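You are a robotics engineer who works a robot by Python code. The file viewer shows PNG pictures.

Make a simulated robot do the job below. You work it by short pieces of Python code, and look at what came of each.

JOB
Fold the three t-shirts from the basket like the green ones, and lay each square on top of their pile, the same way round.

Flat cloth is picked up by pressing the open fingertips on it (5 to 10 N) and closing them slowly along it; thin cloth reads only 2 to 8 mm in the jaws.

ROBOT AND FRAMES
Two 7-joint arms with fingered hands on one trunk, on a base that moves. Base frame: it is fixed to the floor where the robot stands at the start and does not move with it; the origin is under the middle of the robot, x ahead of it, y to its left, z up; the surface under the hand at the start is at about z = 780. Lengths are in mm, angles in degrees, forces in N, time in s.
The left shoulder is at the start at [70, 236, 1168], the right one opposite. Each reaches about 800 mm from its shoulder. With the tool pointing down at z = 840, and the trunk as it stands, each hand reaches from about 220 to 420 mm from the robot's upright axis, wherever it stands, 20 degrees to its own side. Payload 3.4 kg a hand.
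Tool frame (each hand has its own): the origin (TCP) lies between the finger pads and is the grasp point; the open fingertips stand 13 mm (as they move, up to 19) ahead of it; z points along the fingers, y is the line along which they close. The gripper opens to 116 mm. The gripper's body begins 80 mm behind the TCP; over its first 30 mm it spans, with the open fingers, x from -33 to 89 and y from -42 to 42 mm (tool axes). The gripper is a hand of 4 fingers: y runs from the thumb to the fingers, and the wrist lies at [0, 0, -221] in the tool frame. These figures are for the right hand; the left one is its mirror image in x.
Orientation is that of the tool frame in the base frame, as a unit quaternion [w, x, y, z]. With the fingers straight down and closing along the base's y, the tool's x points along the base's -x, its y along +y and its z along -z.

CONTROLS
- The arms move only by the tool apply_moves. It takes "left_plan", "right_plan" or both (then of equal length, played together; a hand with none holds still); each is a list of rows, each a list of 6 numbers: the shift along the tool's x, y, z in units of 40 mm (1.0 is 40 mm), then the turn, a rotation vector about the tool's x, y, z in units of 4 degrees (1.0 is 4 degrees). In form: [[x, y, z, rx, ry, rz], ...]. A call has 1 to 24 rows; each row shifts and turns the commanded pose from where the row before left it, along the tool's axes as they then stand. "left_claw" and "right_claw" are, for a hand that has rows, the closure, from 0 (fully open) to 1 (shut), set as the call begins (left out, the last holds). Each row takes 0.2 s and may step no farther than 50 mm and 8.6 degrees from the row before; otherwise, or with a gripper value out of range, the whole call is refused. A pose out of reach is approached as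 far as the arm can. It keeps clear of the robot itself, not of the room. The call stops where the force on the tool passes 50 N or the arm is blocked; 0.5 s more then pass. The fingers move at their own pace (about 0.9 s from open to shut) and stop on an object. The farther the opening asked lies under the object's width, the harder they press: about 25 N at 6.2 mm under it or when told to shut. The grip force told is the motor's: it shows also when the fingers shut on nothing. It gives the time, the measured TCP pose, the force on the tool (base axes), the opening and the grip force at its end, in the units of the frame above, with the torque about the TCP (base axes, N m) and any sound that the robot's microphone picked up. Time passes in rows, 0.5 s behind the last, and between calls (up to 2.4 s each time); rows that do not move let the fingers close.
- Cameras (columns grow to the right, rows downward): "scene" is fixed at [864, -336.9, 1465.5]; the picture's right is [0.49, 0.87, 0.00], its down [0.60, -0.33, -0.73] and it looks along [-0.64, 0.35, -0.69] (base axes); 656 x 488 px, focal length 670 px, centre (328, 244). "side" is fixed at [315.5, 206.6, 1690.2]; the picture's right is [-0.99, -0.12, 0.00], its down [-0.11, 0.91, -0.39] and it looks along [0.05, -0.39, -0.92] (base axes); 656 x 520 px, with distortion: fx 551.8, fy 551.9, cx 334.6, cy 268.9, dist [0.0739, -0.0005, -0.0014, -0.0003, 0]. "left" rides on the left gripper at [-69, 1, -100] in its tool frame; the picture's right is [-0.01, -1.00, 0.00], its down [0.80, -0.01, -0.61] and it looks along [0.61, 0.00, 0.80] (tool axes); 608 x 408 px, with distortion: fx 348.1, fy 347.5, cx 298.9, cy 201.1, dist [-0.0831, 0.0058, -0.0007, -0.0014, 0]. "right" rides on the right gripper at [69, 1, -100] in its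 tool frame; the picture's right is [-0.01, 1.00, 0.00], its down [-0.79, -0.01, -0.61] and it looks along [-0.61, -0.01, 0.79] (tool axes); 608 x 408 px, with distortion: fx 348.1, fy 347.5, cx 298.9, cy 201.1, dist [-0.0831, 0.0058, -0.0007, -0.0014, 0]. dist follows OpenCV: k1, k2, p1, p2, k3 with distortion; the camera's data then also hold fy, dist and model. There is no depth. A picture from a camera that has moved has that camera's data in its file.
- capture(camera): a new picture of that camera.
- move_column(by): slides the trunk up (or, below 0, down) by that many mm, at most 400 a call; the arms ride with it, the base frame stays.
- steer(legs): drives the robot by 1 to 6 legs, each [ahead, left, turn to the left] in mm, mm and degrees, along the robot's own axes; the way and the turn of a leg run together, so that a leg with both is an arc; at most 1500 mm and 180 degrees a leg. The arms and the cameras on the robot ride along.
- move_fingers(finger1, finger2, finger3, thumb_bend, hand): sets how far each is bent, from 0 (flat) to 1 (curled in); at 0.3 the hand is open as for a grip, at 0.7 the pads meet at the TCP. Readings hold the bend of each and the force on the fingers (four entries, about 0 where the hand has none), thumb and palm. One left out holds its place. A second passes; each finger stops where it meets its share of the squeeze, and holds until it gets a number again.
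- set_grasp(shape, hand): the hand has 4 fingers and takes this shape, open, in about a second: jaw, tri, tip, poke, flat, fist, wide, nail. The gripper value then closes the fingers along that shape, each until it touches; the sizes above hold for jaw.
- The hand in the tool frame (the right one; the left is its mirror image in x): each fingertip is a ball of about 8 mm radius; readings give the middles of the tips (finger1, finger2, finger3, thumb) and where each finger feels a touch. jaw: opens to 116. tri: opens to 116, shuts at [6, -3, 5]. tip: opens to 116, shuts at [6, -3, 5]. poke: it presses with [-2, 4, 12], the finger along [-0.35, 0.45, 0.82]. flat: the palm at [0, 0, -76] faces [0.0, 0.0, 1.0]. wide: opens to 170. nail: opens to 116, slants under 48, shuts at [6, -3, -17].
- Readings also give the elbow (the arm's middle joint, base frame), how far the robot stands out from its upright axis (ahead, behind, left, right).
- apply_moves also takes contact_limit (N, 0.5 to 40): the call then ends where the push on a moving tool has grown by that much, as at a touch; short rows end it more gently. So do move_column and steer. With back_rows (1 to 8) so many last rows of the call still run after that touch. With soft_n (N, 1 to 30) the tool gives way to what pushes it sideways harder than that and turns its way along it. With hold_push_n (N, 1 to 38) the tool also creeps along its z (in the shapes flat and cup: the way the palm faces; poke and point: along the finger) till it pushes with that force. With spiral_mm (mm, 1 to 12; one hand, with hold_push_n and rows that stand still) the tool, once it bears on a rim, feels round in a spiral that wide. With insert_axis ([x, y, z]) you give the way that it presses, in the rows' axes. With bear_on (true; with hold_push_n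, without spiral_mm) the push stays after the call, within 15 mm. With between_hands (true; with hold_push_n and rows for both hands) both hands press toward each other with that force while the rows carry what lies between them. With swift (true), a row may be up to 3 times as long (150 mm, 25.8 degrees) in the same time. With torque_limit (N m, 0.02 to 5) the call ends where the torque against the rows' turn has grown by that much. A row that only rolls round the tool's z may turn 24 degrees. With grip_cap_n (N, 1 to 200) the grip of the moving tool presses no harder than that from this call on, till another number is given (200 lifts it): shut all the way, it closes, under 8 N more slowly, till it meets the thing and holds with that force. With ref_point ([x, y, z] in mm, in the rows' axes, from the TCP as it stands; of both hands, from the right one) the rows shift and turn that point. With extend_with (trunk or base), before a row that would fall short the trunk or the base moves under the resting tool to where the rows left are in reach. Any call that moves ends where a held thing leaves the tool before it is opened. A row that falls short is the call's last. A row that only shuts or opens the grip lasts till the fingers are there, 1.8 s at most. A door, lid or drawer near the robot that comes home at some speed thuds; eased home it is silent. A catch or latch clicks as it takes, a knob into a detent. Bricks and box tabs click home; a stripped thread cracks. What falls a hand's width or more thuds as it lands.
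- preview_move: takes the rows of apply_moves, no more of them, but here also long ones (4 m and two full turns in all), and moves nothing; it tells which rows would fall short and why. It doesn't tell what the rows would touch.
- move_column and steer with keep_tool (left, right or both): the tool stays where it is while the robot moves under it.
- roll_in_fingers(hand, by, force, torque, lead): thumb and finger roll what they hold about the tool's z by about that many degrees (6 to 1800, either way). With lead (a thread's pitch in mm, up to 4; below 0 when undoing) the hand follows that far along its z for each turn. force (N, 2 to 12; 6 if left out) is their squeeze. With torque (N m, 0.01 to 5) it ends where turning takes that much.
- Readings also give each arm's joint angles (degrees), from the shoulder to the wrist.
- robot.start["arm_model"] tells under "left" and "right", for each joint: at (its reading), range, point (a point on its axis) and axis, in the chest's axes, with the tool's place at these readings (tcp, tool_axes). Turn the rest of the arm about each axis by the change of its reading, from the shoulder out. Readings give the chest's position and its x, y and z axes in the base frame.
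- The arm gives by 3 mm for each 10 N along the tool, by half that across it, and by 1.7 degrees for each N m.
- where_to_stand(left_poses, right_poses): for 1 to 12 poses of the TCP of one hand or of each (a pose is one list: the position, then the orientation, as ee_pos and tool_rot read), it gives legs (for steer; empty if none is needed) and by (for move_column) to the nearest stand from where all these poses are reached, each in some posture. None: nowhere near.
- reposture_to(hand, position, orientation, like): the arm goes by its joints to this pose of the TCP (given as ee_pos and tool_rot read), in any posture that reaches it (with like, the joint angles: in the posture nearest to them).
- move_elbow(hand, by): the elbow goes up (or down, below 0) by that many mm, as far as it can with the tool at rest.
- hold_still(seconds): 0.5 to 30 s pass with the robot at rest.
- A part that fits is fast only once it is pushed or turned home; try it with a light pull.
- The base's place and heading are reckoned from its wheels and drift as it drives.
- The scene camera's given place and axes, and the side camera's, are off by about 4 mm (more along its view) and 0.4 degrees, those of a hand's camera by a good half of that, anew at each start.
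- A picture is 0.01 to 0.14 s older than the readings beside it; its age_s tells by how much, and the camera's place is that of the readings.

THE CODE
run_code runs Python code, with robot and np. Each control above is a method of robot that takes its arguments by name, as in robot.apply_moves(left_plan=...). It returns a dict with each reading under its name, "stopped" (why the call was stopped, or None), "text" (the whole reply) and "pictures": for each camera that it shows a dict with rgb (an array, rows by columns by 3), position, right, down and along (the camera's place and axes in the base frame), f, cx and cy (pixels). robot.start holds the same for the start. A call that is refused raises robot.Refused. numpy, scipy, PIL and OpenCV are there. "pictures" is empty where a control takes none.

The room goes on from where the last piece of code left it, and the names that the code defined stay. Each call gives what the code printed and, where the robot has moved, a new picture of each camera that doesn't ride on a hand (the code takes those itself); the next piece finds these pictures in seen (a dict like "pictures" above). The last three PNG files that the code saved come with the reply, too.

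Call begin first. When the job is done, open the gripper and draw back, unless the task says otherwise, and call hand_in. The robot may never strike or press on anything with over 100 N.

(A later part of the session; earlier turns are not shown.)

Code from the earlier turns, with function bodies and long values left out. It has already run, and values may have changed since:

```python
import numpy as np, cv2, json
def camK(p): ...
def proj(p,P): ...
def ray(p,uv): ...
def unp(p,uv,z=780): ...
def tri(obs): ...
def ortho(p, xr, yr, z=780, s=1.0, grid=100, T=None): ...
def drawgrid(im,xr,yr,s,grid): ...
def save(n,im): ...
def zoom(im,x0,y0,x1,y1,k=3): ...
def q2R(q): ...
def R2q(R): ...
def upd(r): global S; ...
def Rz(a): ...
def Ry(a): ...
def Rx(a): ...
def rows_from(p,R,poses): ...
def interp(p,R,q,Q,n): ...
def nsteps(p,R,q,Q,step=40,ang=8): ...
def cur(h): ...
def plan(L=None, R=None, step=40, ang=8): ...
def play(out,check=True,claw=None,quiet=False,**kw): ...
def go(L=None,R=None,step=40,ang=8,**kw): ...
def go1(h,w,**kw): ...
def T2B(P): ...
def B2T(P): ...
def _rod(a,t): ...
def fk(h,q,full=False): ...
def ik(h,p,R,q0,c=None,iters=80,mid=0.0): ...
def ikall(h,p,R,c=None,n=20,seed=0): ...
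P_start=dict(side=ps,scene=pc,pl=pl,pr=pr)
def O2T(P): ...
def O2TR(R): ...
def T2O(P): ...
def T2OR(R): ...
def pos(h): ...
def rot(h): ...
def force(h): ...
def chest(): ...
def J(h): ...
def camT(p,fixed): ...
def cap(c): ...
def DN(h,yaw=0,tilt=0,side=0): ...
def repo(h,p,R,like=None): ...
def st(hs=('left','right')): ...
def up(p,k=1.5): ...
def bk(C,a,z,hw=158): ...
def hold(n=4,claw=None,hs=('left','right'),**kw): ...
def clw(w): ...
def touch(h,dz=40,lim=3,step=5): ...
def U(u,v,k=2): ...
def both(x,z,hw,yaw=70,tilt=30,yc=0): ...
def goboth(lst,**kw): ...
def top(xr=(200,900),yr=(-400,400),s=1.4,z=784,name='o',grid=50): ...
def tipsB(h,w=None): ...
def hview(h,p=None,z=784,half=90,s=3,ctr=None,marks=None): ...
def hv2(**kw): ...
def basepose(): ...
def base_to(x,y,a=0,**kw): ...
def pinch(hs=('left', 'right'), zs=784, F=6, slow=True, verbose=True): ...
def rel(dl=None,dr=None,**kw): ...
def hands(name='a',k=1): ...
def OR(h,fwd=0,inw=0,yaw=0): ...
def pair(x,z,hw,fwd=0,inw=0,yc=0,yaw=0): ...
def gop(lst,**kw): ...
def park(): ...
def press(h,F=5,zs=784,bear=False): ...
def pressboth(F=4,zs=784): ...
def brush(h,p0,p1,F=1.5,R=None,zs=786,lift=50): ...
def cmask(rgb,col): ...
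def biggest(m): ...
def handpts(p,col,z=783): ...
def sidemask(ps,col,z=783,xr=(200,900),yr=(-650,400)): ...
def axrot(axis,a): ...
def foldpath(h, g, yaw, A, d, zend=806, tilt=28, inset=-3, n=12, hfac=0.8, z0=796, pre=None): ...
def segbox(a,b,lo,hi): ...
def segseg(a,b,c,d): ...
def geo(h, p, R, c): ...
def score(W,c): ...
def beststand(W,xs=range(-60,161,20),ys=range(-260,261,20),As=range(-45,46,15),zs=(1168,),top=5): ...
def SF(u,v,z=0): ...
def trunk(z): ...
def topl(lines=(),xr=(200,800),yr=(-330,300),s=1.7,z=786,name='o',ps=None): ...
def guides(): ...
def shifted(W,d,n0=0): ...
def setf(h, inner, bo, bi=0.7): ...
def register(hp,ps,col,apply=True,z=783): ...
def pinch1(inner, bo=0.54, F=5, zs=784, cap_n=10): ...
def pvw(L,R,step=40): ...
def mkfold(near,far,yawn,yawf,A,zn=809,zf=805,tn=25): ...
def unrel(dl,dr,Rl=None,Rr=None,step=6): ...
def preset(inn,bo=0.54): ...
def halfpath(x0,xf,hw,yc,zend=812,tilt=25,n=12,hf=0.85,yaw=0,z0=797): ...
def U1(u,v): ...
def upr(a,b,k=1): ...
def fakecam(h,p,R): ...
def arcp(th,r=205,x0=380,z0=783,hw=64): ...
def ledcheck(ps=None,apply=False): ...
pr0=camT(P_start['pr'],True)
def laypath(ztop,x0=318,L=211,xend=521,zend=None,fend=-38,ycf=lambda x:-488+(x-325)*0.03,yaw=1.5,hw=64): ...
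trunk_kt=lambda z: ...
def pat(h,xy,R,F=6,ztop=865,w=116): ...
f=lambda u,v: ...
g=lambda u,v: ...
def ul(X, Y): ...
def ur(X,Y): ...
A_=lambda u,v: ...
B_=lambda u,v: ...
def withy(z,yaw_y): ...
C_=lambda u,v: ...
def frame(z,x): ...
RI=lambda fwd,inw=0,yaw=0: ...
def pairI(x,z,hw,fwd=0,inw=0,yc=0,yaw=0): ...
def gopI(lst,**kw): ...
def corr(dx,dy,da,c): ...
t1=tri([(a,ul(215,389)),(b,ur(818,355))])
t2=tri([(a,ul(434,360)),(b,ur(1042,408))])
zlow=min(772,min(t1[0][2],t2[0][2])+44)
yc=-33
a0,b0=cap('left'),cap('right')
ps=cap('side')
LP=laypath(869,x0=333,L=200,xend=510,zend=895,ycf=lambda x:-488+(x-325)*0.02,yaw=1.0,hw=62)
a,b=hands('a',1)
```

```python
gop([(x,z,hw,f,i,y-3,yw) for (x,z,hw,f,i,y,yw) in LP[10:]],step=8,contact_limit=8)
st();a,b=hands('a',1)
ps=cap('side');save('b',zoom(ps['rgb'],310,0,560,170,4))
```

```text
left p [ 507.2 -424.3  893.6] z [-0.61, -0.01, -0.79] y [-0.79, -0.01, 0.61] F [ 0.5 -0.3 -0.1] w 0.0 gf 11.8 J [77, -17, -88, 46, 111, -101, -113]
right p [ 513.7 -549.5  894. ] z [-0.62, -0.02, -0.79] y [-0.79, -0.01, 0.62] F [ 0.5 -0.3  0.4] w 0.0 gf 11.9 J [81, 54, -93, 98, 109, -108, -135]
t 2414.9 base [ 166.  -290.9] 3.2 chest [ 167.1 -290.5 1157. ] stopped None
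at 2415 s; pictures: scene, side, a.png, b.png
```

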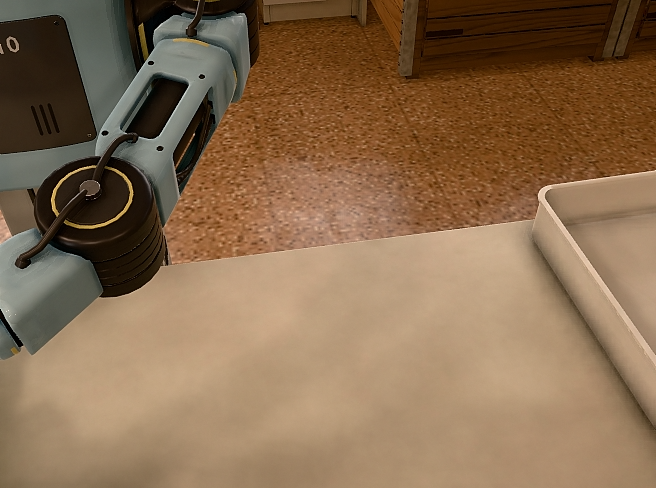

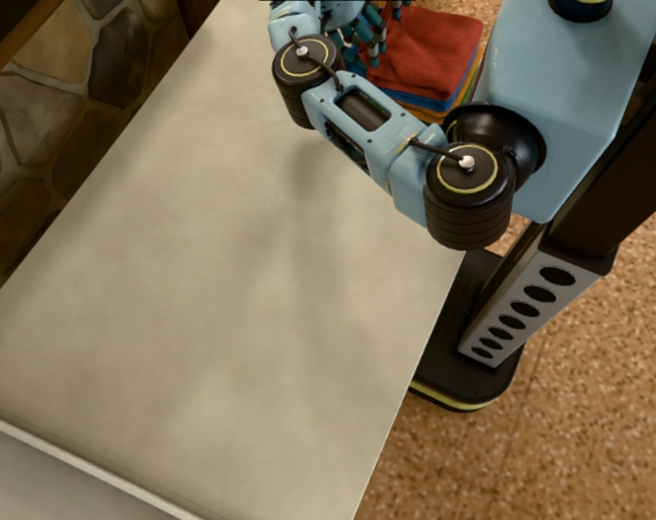

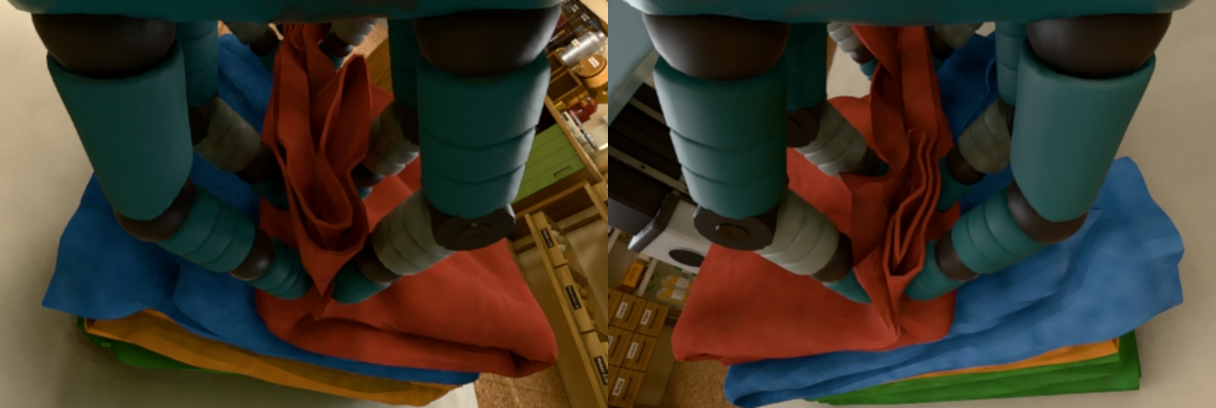

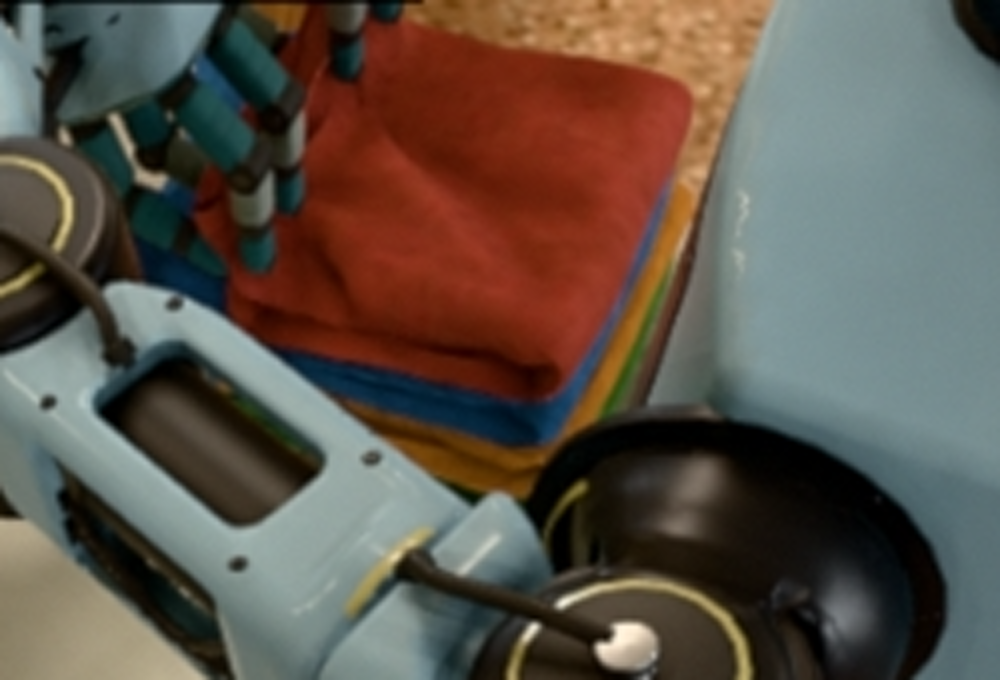

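```python
for h in ('left','right'): setf(h,'t',0.56)
for x,z,f in ((555,897,-26),(592,901,-15)):
    Lp,Rp=pair(x,z,62,f,0,-487,1.0)
    unrel(Lp[0]-pos('left'),Rp[0]-pos('right'),Lp[1],Rp[1],step=6)
hands('a',1)
gop([(596,960,66,-8,0,-487,1)],step=15,quiet=True)
go(L=([520,-330,1005],OR('left')),R=([490,-560,1010],OR('right')),claw=0)
a,b=cap('left'),cap('right')
save('b',np.vstack([up(a,1.6),up(b,1.6)]))
```

```text
stopped in row 8 (right hand): the held thing left the tool; the commanded pose is now the measured one
stopped in row 5 (left hand): the held thing left the tool; the commanded pose is now the measured one
at 2427 s; pictures: scene, side, a.png, b.png
```

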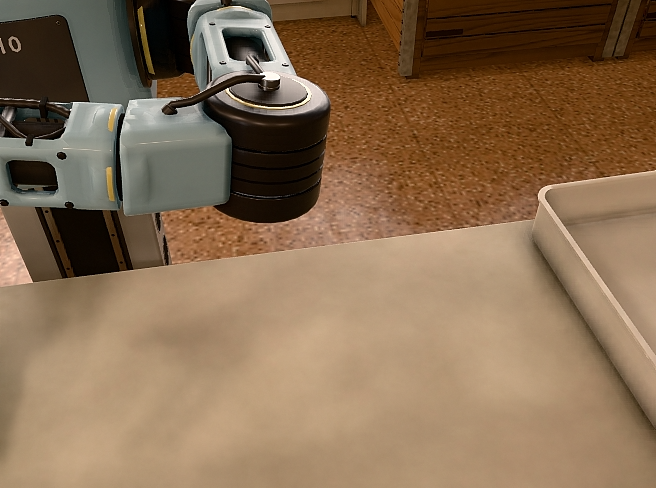

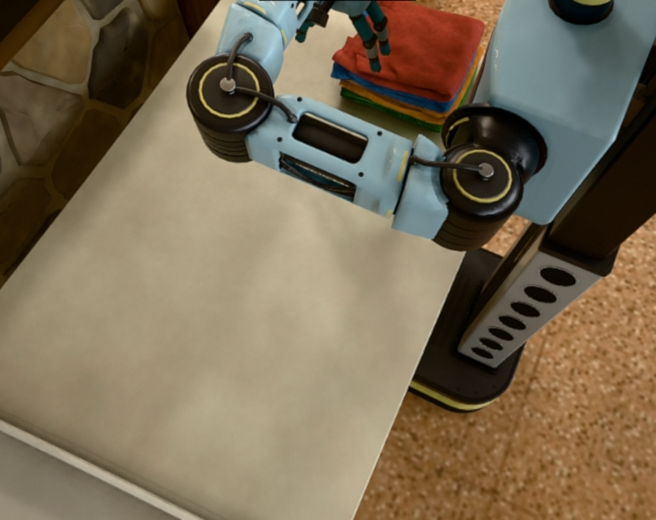

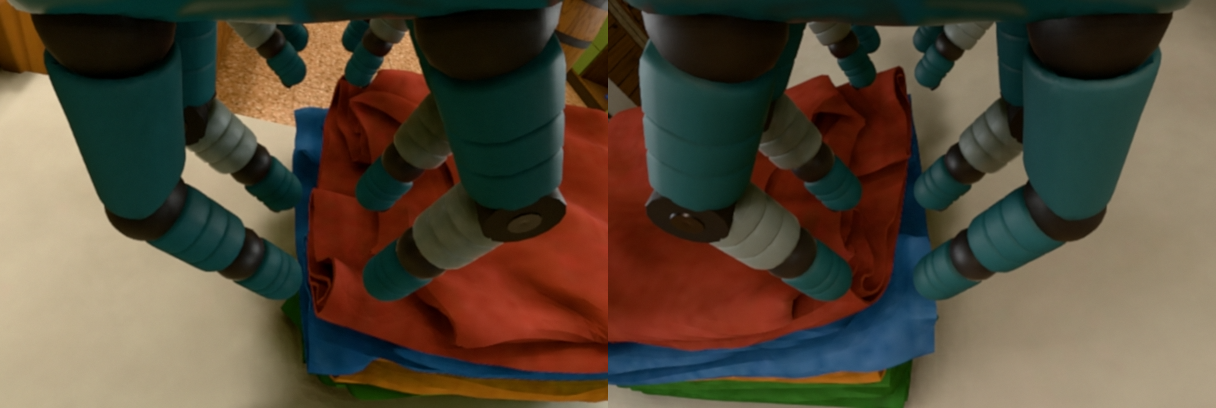

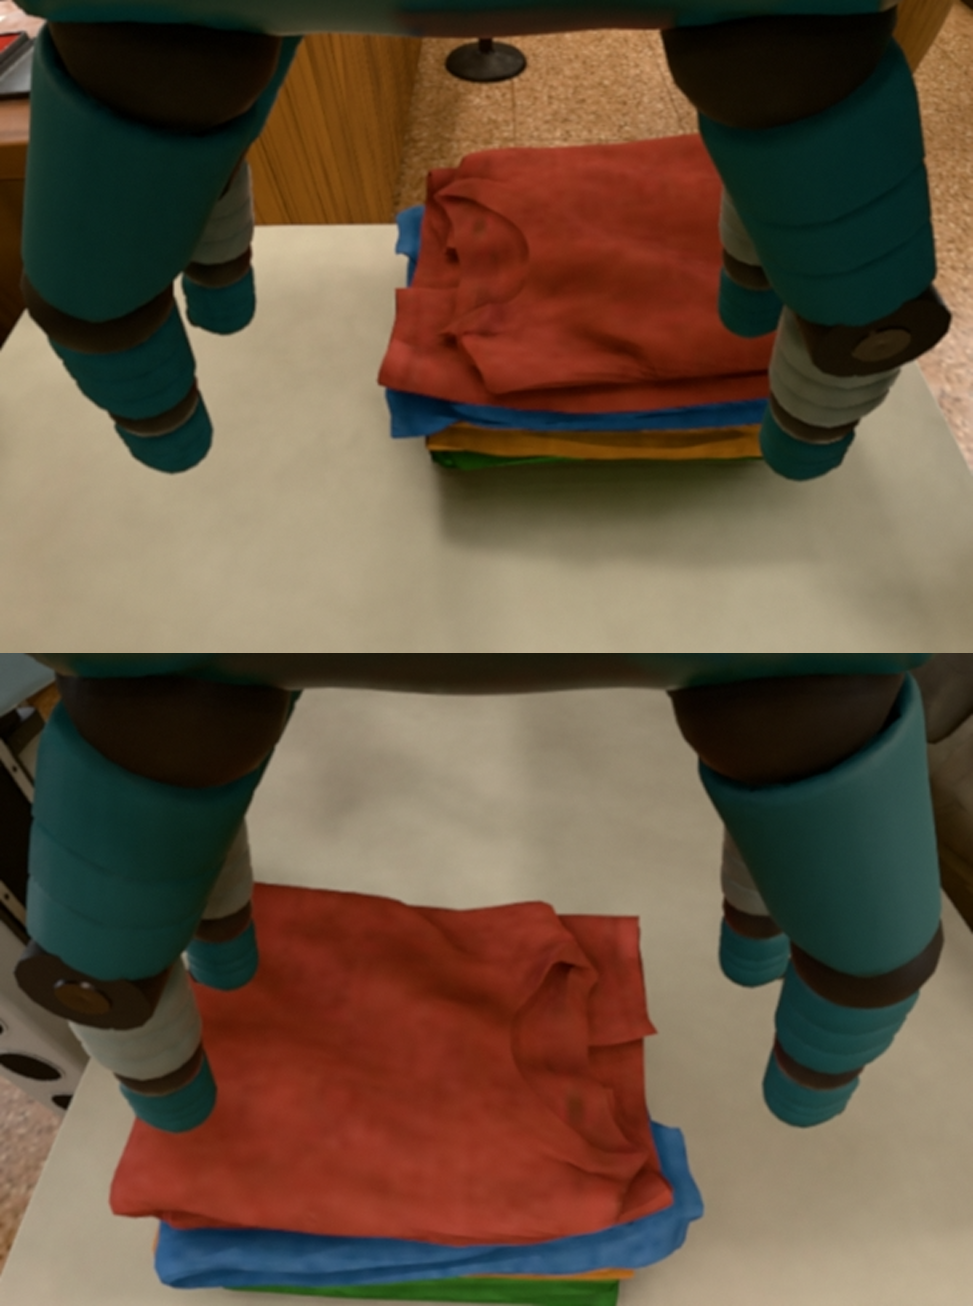

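```python
trunk(1168)
base_to(60,-285,0)
go(L=([460,-410,1060],OR('left',0)),R=([450,-550,1060],OR('right',0)),claw=0)
a,b=cap('left'),cap('right')
save('h',np.hstack([ortho(q,(290,610),(-620,-360),z=888,s=2.4,grid=50) for q in (a,b)]))
save('a',np.vstack([up(a,2)[250:],up(b,2)[250:]]))
```

```text
off left 7.0
at 2431 s; pictures: scene, side, h.png, a.png
```

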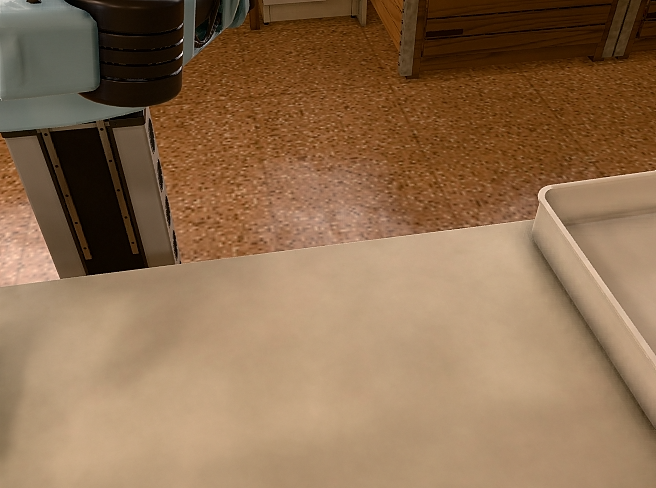

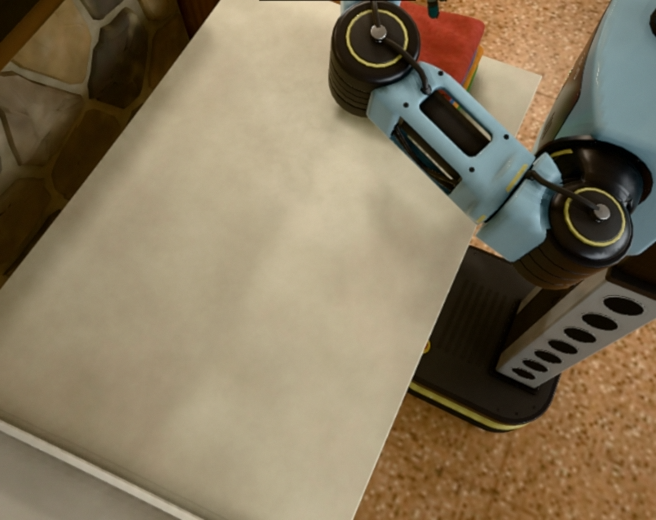

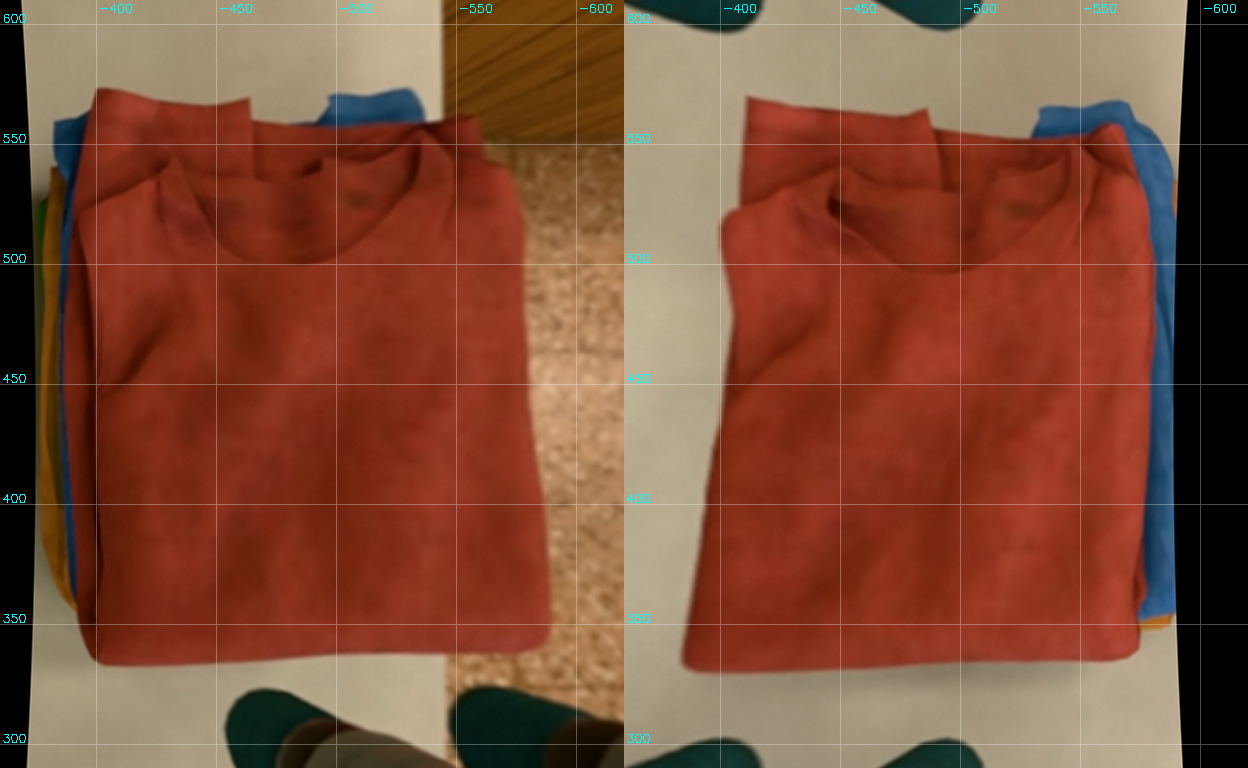

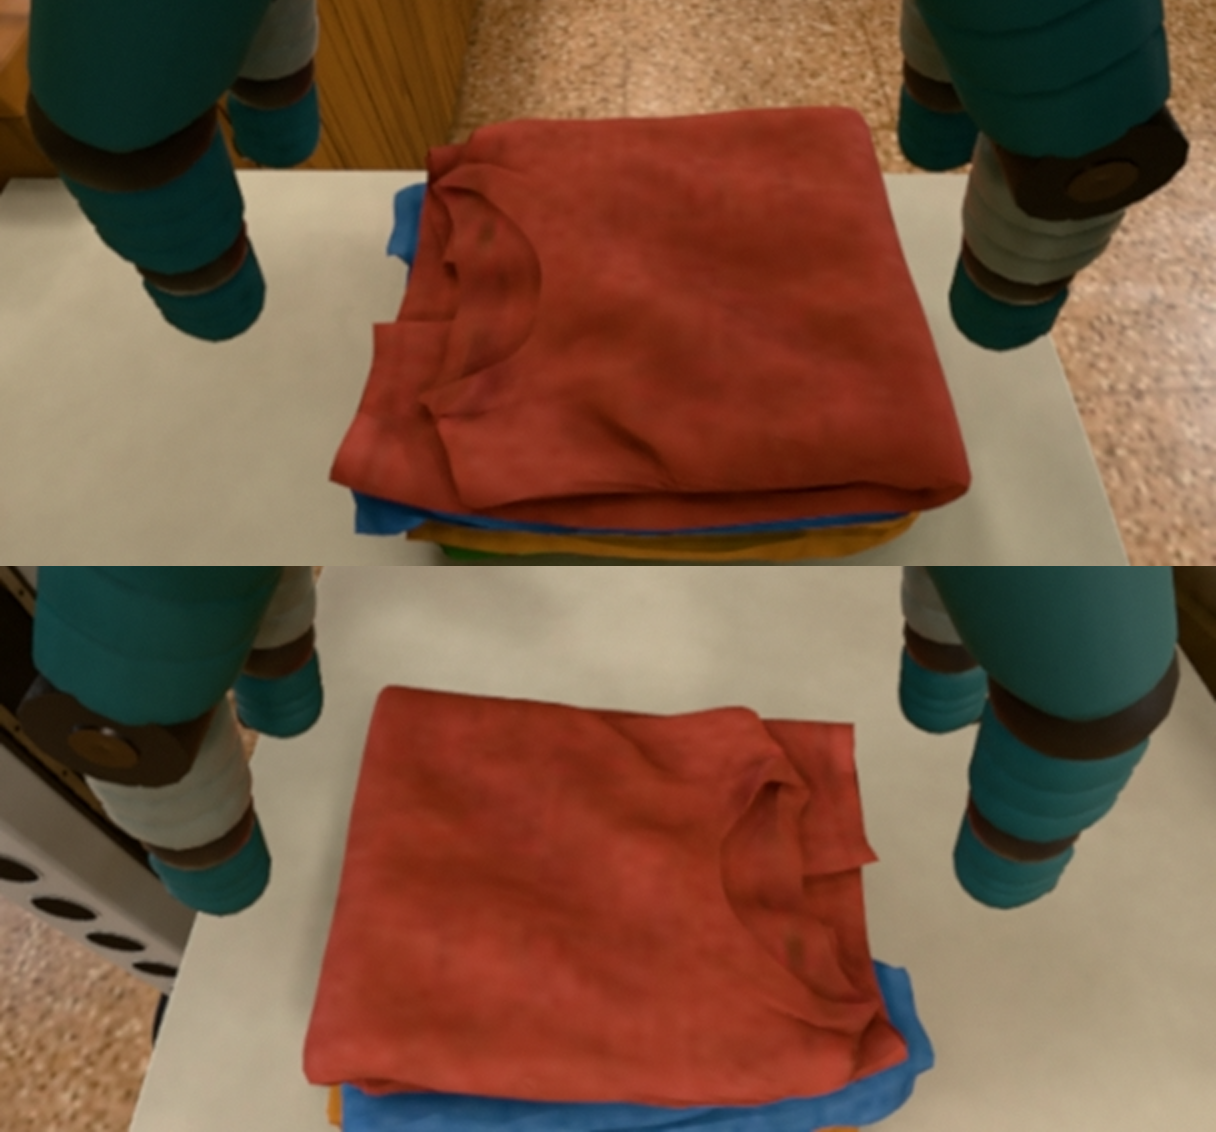

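```python
go(R=([470,-600,1020],OR('right')))
base_to(120,-285,0)
go(L=([500,-424,930],OR('left')),claw=clw(14))
go(L=([500,-424,884],None),step=6,contact_limit=2)
p1=cap('left');print(pos('left'),force('left'))
go(L=(pos('left')+[20,0,0],None),step=3,contact_limit=3,quiet=True)
p2=cap('left');print(pos('left'),force('left'))
go(L=(pos('left')+[2,0,50],None),step=8,quiet=True)
go(L=([500,-410,1030],OR('left')),claw=0)
a=cap('left')
save('a',np.hstack([up(p1,1),up(p2,1)]))
save('h',ortho(a,(290,610),(-620,-360),z=888,s=2.4,grid=50))
```

```text
[ 501.8 -423.4  884.6] [-0.8  0.4  0.7]
[ 519.9 -423.   885.1] [ 1.2  0.4 -0.2]
at 2442 s; pictures: scene, side, a.png, h.png
```

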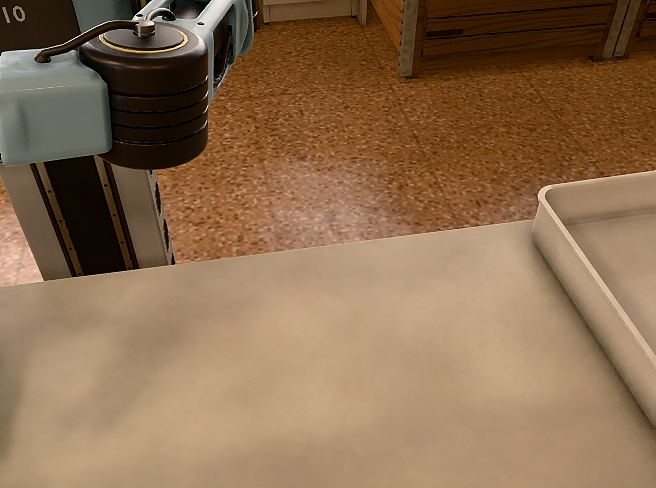

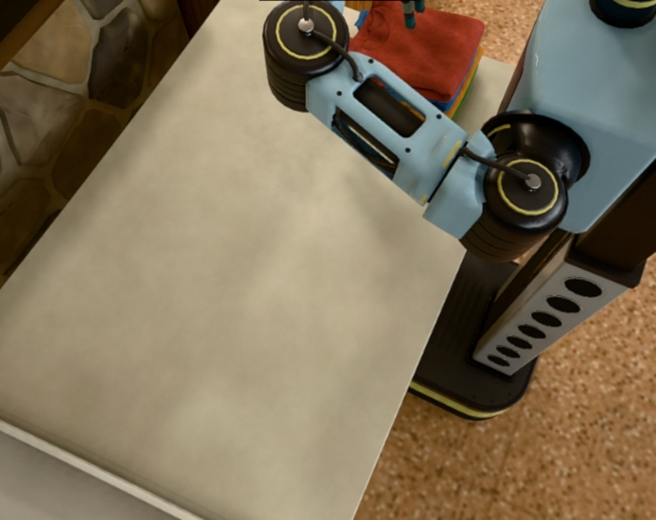

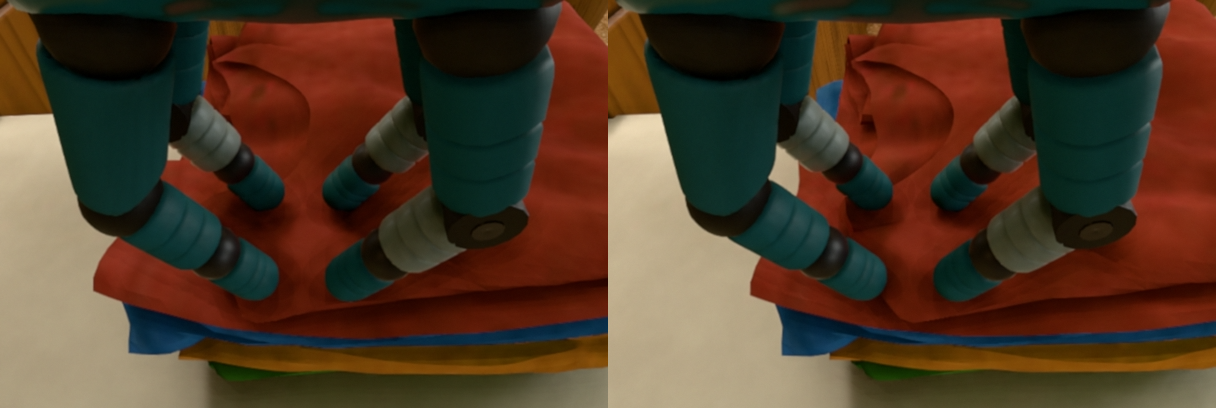

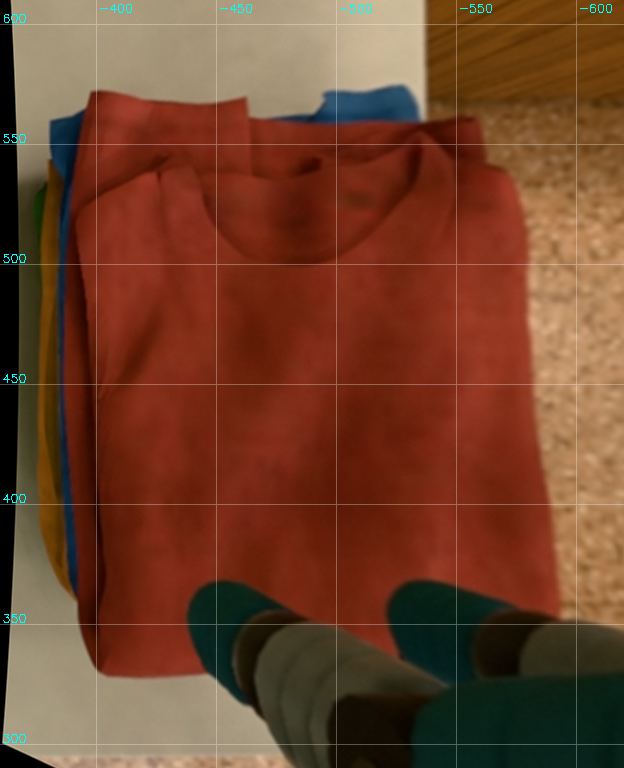

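```python
print(type(pr0), pr0.keys() if isinstance(pr0,dict) else pr0.shape)
if isinstance(pr0,dict):
    save('a',np.hstack([ortho(pr0,(290,610),(-620,-360),z=820,s=2.4,grid=50),ortho(a,(290,610),(-620,-360),z=888,s=2.4,grid=50)]))
else: save('a',pr0)
```

```text
<class 'dict'> dict_keys(['position', 'right', 'down', 'along', 'f', 'cx', 'cy', 'fy', 'dist', 'model', 'age_s', 'rgb'])
at 2442 s; pictures: a.png
```

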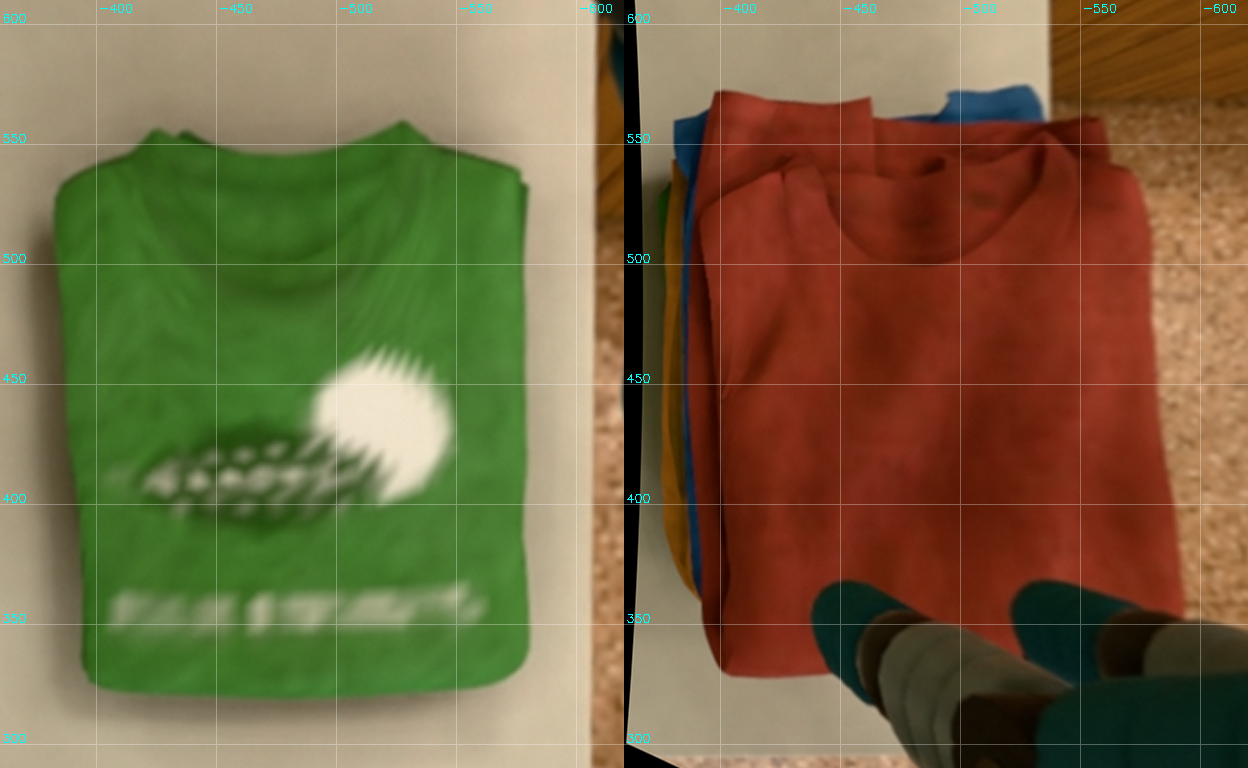

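```python
import inspect
st()
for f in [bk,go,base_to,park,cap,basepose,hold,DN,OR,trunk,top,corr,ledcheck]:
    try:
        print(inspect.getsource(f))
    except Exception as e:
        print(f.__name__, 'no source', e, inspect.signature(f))
```

```text
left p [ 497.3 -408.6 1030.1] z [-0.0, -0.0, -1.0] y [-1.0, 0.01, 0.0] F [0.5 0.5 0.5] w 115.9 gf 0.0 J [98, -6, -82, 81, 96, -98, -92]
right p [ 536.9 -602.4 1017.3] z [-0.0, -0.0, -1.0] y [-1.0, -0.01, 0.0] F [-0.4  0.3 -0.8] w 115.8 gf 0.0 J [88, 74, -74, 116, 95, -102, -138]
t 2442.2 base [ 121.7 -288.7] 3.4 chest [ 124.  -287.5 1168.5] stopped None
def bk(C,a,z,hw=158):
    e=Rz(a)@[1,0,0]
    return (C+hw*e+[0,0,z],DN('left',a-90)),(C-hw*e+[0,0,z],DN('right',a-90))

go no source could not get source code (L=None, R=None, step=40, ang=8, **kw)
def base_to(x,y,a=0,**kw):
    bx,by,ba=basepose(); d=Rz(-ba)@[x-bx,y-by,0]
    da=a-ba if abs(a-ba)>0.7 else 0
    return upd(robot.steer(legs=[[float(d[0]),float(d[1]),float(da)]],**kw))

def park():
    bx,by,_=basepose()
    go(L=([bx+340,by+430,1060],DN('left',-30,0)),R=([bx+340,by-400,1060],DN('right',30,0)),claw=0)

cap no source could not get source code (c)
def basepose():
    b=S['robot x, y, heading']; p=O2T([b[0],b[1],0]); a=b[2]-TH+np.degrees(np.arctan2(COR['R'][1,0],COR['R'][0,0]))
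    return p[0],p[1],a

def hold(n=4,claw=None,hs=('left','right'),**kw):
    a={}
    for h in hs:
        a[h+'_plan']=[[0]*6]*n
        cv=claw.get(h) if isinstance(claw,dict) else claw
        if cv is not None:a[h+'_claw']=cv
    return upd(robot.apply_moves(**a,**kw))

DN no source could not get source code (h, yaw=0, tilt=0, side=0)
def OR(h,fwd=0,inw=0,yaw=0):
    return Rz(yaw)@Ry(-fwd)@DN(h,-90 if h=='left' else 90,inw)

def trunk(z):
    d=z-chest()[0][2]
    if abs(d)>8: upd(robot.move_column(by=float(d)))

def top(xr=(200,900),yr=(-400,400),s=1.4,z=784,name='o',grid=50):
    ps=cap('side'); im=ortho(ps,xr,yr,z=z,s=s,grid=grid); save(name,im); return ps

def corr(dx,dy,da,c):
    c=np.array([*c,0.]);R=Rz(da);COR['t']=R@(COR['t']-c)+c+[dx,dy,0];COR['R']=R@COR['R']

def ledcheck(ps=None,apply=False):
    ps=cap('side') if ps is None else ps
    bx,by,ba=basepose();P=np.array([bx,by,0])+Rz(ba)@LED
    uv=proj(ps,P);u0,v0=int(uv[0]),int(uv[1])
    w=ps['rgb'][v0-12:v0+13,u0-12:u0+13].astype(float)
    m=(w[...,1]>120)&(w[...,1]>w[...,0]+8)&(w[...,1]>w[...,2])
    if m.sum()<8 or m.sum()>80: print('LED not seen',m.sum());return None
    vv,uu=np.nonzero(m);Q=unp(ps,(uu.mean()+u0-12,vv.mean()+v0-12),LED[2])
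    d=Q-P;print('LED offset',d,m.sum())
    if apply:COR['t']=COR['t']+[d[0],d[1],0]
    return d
at 2442 s; pictures: none, as the robot has not moved
```

```python
ps=cap('side'); sc=cap('scene')
a=np.concatenate([ps['rgb'][:488],sc['rgb']],1)
b=np.concatenate([P_start['side']['rgb'][:488],P_start['scene']['rgb']],1)
save('a',np.concatenate([a,b],0))
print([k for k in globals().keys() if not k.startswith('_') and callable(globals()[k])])
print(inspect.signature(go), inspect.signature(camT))
```

```text
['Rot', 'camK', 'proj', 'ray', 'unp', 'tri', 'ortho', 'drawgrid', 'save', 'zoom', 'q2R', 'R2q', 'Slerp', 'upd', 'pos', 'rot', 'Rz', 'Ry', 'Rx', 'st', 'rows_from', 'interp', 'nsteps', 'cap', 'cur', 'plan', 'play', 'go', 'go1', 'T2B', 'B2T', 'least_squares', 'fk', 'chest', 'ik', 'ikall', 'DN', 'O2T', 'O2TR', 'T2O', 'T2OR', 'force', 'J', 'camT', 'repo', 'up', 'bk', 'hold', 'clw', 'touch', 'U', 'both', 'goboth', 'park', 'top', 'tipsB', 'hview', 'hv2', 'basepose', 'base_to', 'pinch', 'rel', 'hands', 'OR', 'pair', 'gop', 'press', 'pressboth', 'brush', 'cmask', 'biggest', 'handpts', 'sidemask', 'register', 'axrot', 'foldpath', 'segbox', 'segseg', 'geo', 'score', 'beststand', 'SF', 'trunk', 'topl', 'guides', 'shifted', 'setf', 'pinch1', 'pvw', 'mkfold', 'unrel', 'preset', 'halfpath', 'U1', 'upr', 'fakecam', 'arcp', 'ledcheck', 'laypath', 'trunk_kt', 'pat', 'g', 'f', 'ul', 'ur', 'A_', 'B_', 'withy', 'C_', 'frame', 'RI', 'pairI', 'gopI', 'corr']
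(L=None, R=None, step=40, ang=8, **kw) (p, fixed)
at 2442 s; pictures: a.png
```

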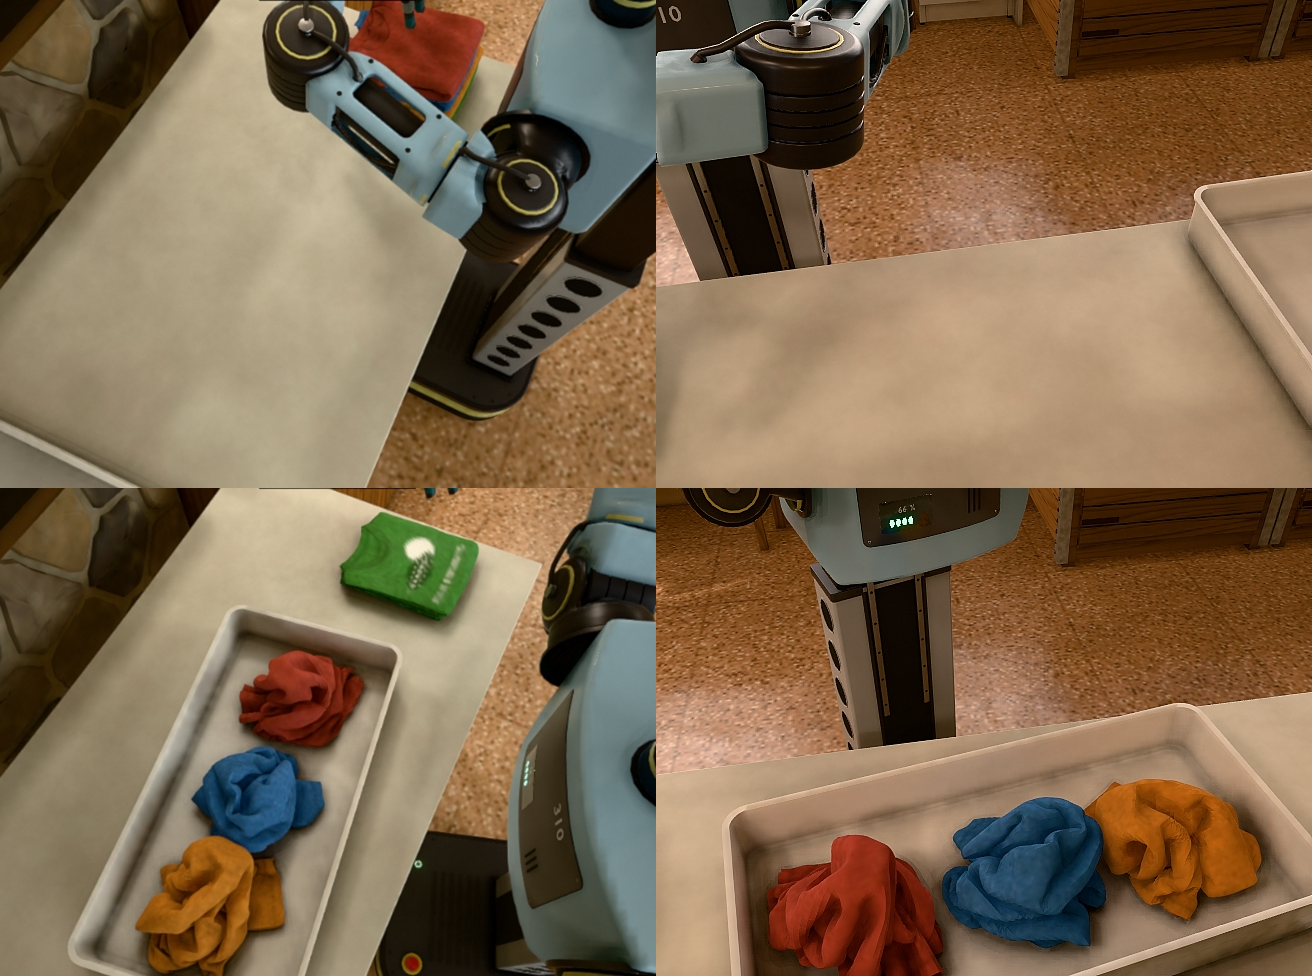

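```python
pl=cap('left');prr=cap('right')
save('a',np.concatenate([up(pl,1.5) if False else pl['rgb'],prr['rgb']],1))
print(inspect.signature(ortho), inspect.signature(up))
i1=ortho(prr,(280,640),(-660,-320),z=888,s=2,grid=50)
i2=ortho(pr0,(280,640),(-660,-320),z=815,s=2,grid=50)
save('b',np.concatenate([np.asarray(i1),np.asarray(i2)],1))
```

```text
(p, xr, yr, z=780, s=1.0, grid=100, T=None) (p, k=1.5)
at 2442 s; pictures: a.png, b.png
```

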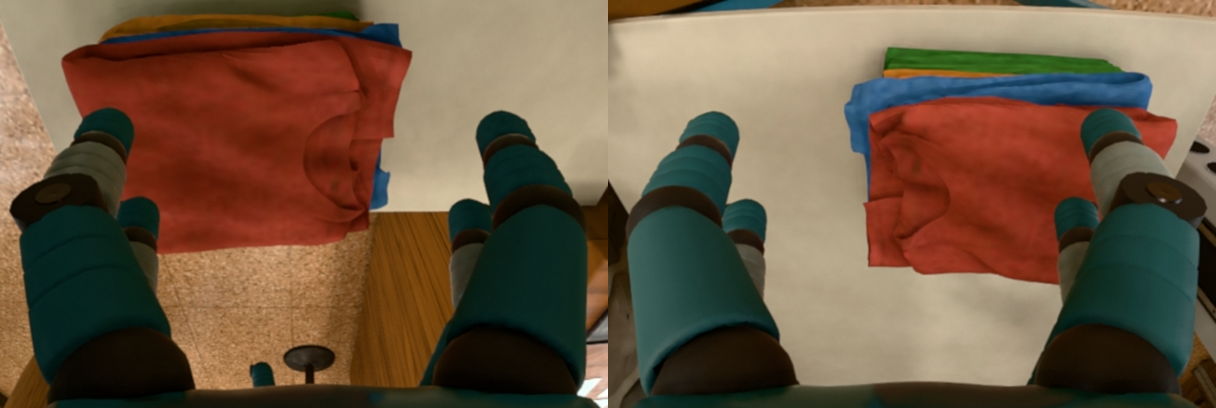

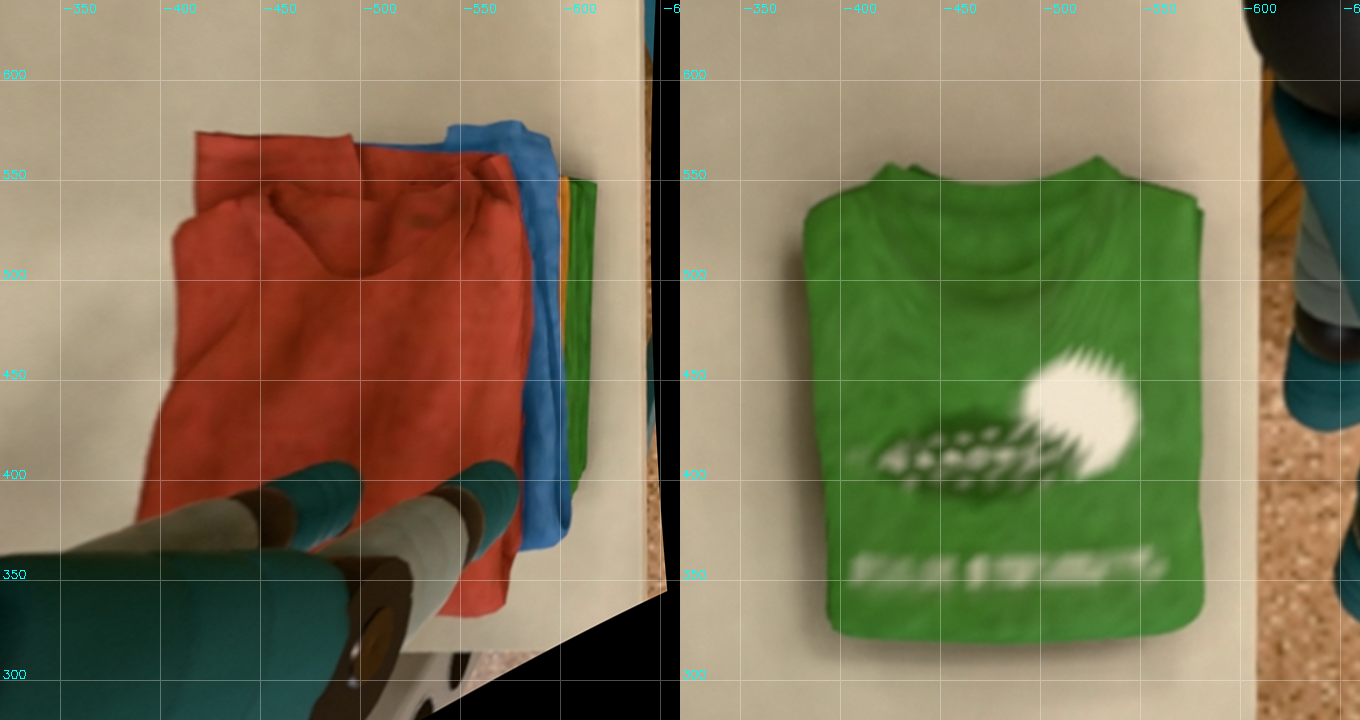

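```python
print(basepose())
r=base_to(-60,-200,basepose()[2])
st()
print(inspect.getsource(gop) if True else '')
```

```text
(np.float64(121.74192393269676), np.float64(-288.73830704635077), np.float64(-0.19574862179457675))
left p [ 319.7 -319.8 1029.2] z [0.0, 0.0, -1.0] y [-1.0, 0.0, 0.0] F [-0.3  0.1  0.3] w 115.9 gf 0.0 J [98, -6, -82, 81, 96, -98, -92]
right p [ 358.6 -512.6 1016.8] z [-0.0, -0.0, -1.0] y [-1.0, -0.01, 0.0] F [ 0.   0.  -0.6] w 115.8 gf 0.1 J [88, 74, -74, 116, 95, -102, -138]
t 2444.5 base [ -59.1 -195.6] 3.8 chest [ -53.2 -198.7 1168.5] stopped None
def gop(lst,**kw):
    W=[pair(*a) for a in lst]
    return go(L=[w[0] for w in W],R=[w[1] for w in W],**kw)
at 2444 s; pictures: scene, side
```

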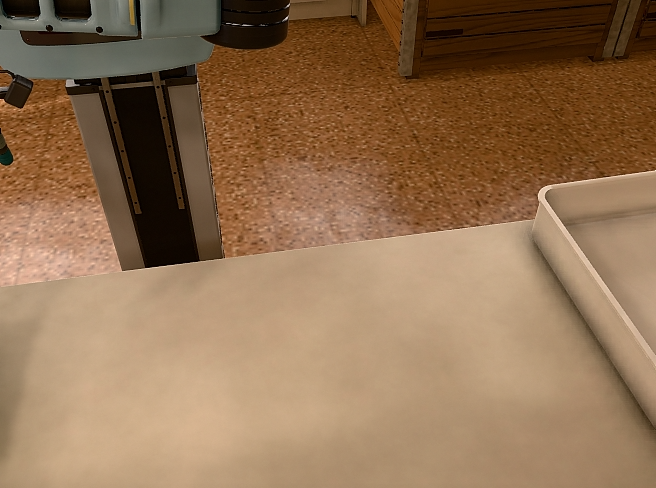

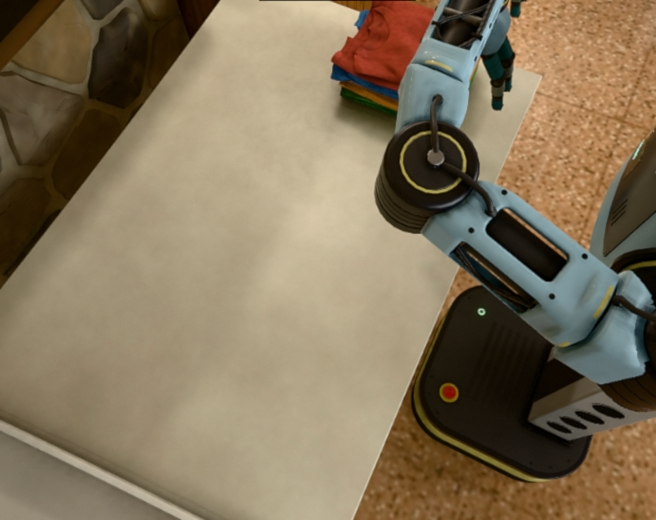

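```python
ledcheck()
r=base_to(-60,100,basepose()[2])
bx,by,_=basepose()
go(L=[([bx+430,by+20,1040],OR('left')),([bx+430,by+200,1040],DN('left',-45)),([bx+400,by+260,1040],DN('left',0))],
   R=[([bx+430,by-300,1040],OR('right')),([bx+430,by-260,1040],DN('right',45)),([bx+400,by-260,1040],DN('right',0))],claw=0)
st(); ledcheck()
```

```text
LED offset [ 0.3 -2.6 -0. ] 35
left p [ 347.   364.1 1041.4] z [0.0, 0.0, -1.0] y [-0.01, -1.0, -0.0] F [-0.6  0.   0.1] w 115.9 gf 0.1 J [95, 68, -78, 119, 100, -103, -37]
right p [ 343.7 -155.6 1040.2] z [0.0, -0.0, -1.0] y [0.0, 1.0, -0.0] F [-0.9 -0.2 -0.9] w 115.8 gf 0.0 J [90, 67, -73, 119, 98, -105, -36]
t 2451.5 base [-55.  104.5] 3.4 chest [ -54.8  104.  1170.3] stopped None
LED offset [ 1.4 -0.2 -0. ] 43
at 2451 s; pictures: scene, side
```

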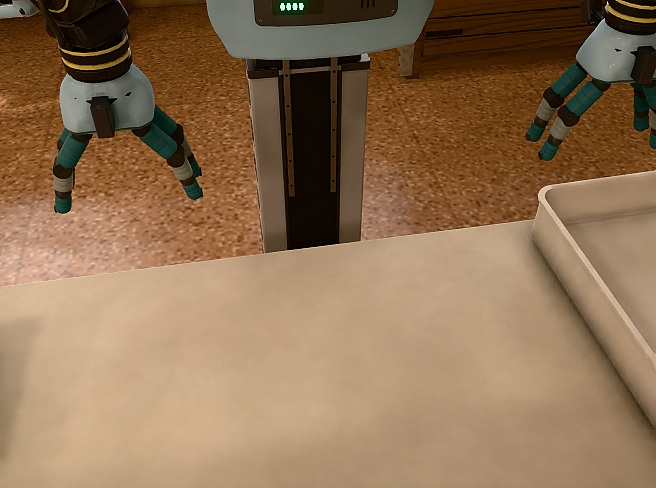

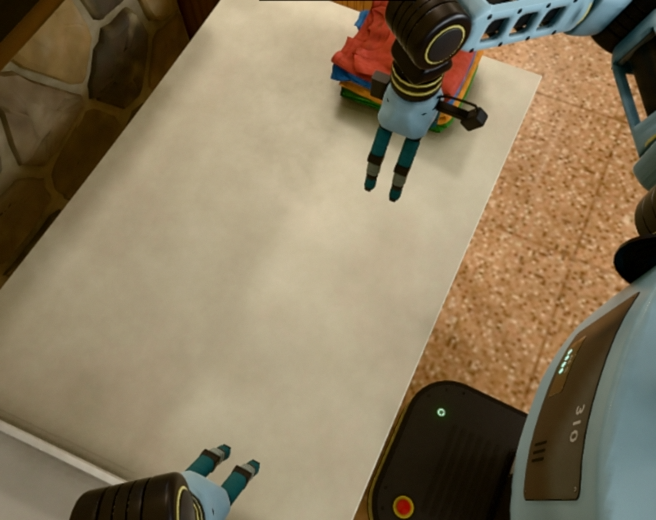

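```python
r=base_to(-20,275,0)
r=base_to(76,275,0)
C=np.array([540,555,0.])
Lp,Rp=bk(C,90,1000)
print(Lp[0],Rp[0])
go(L=Lp,R=Rp,claw=0)
st()
pl=cap('left');prr=cap('right')
save('a',np.concatenate([pl['rgb'],prr['rgb']],1))
i1=ortho(pl,(180,920),(330,800),z=853,s=1.2,grid=50)
i2=ortho(prr,(180,920),(330,800),z=853,s=1.2,grid=50)
save('b',np.concatenate([np.asarray(i1),np.asarray(i2)],1))
```

```text
[ 540.  713. 1000.] [ 540.  397. 1000.]
left p [540.3 712.6 999.3] z [0.0, -0.0, -1.0] y [-0.01, -1.0, 0.0] F [-0.2  1.   0. ] w 115.9 gf 0.1 J [90, 76, -80, 92, 90, -99, -74]
right p [ 542.5  395.6 1001.7] z [0.0, -0.0, -1.0] y [-0.0, 1.0, -0.0] F [-0.2 -0.8  0.4] w 115.8 gf 0.0 J [92, -12, -82, 58, 88, -98, -20]
t 2458.1 base [ 74.3 272.9] 3.6 chest [  79.   276.  1169.5] stopped None
at 2458 s; pictures: scene, side, a.png, b.png
```

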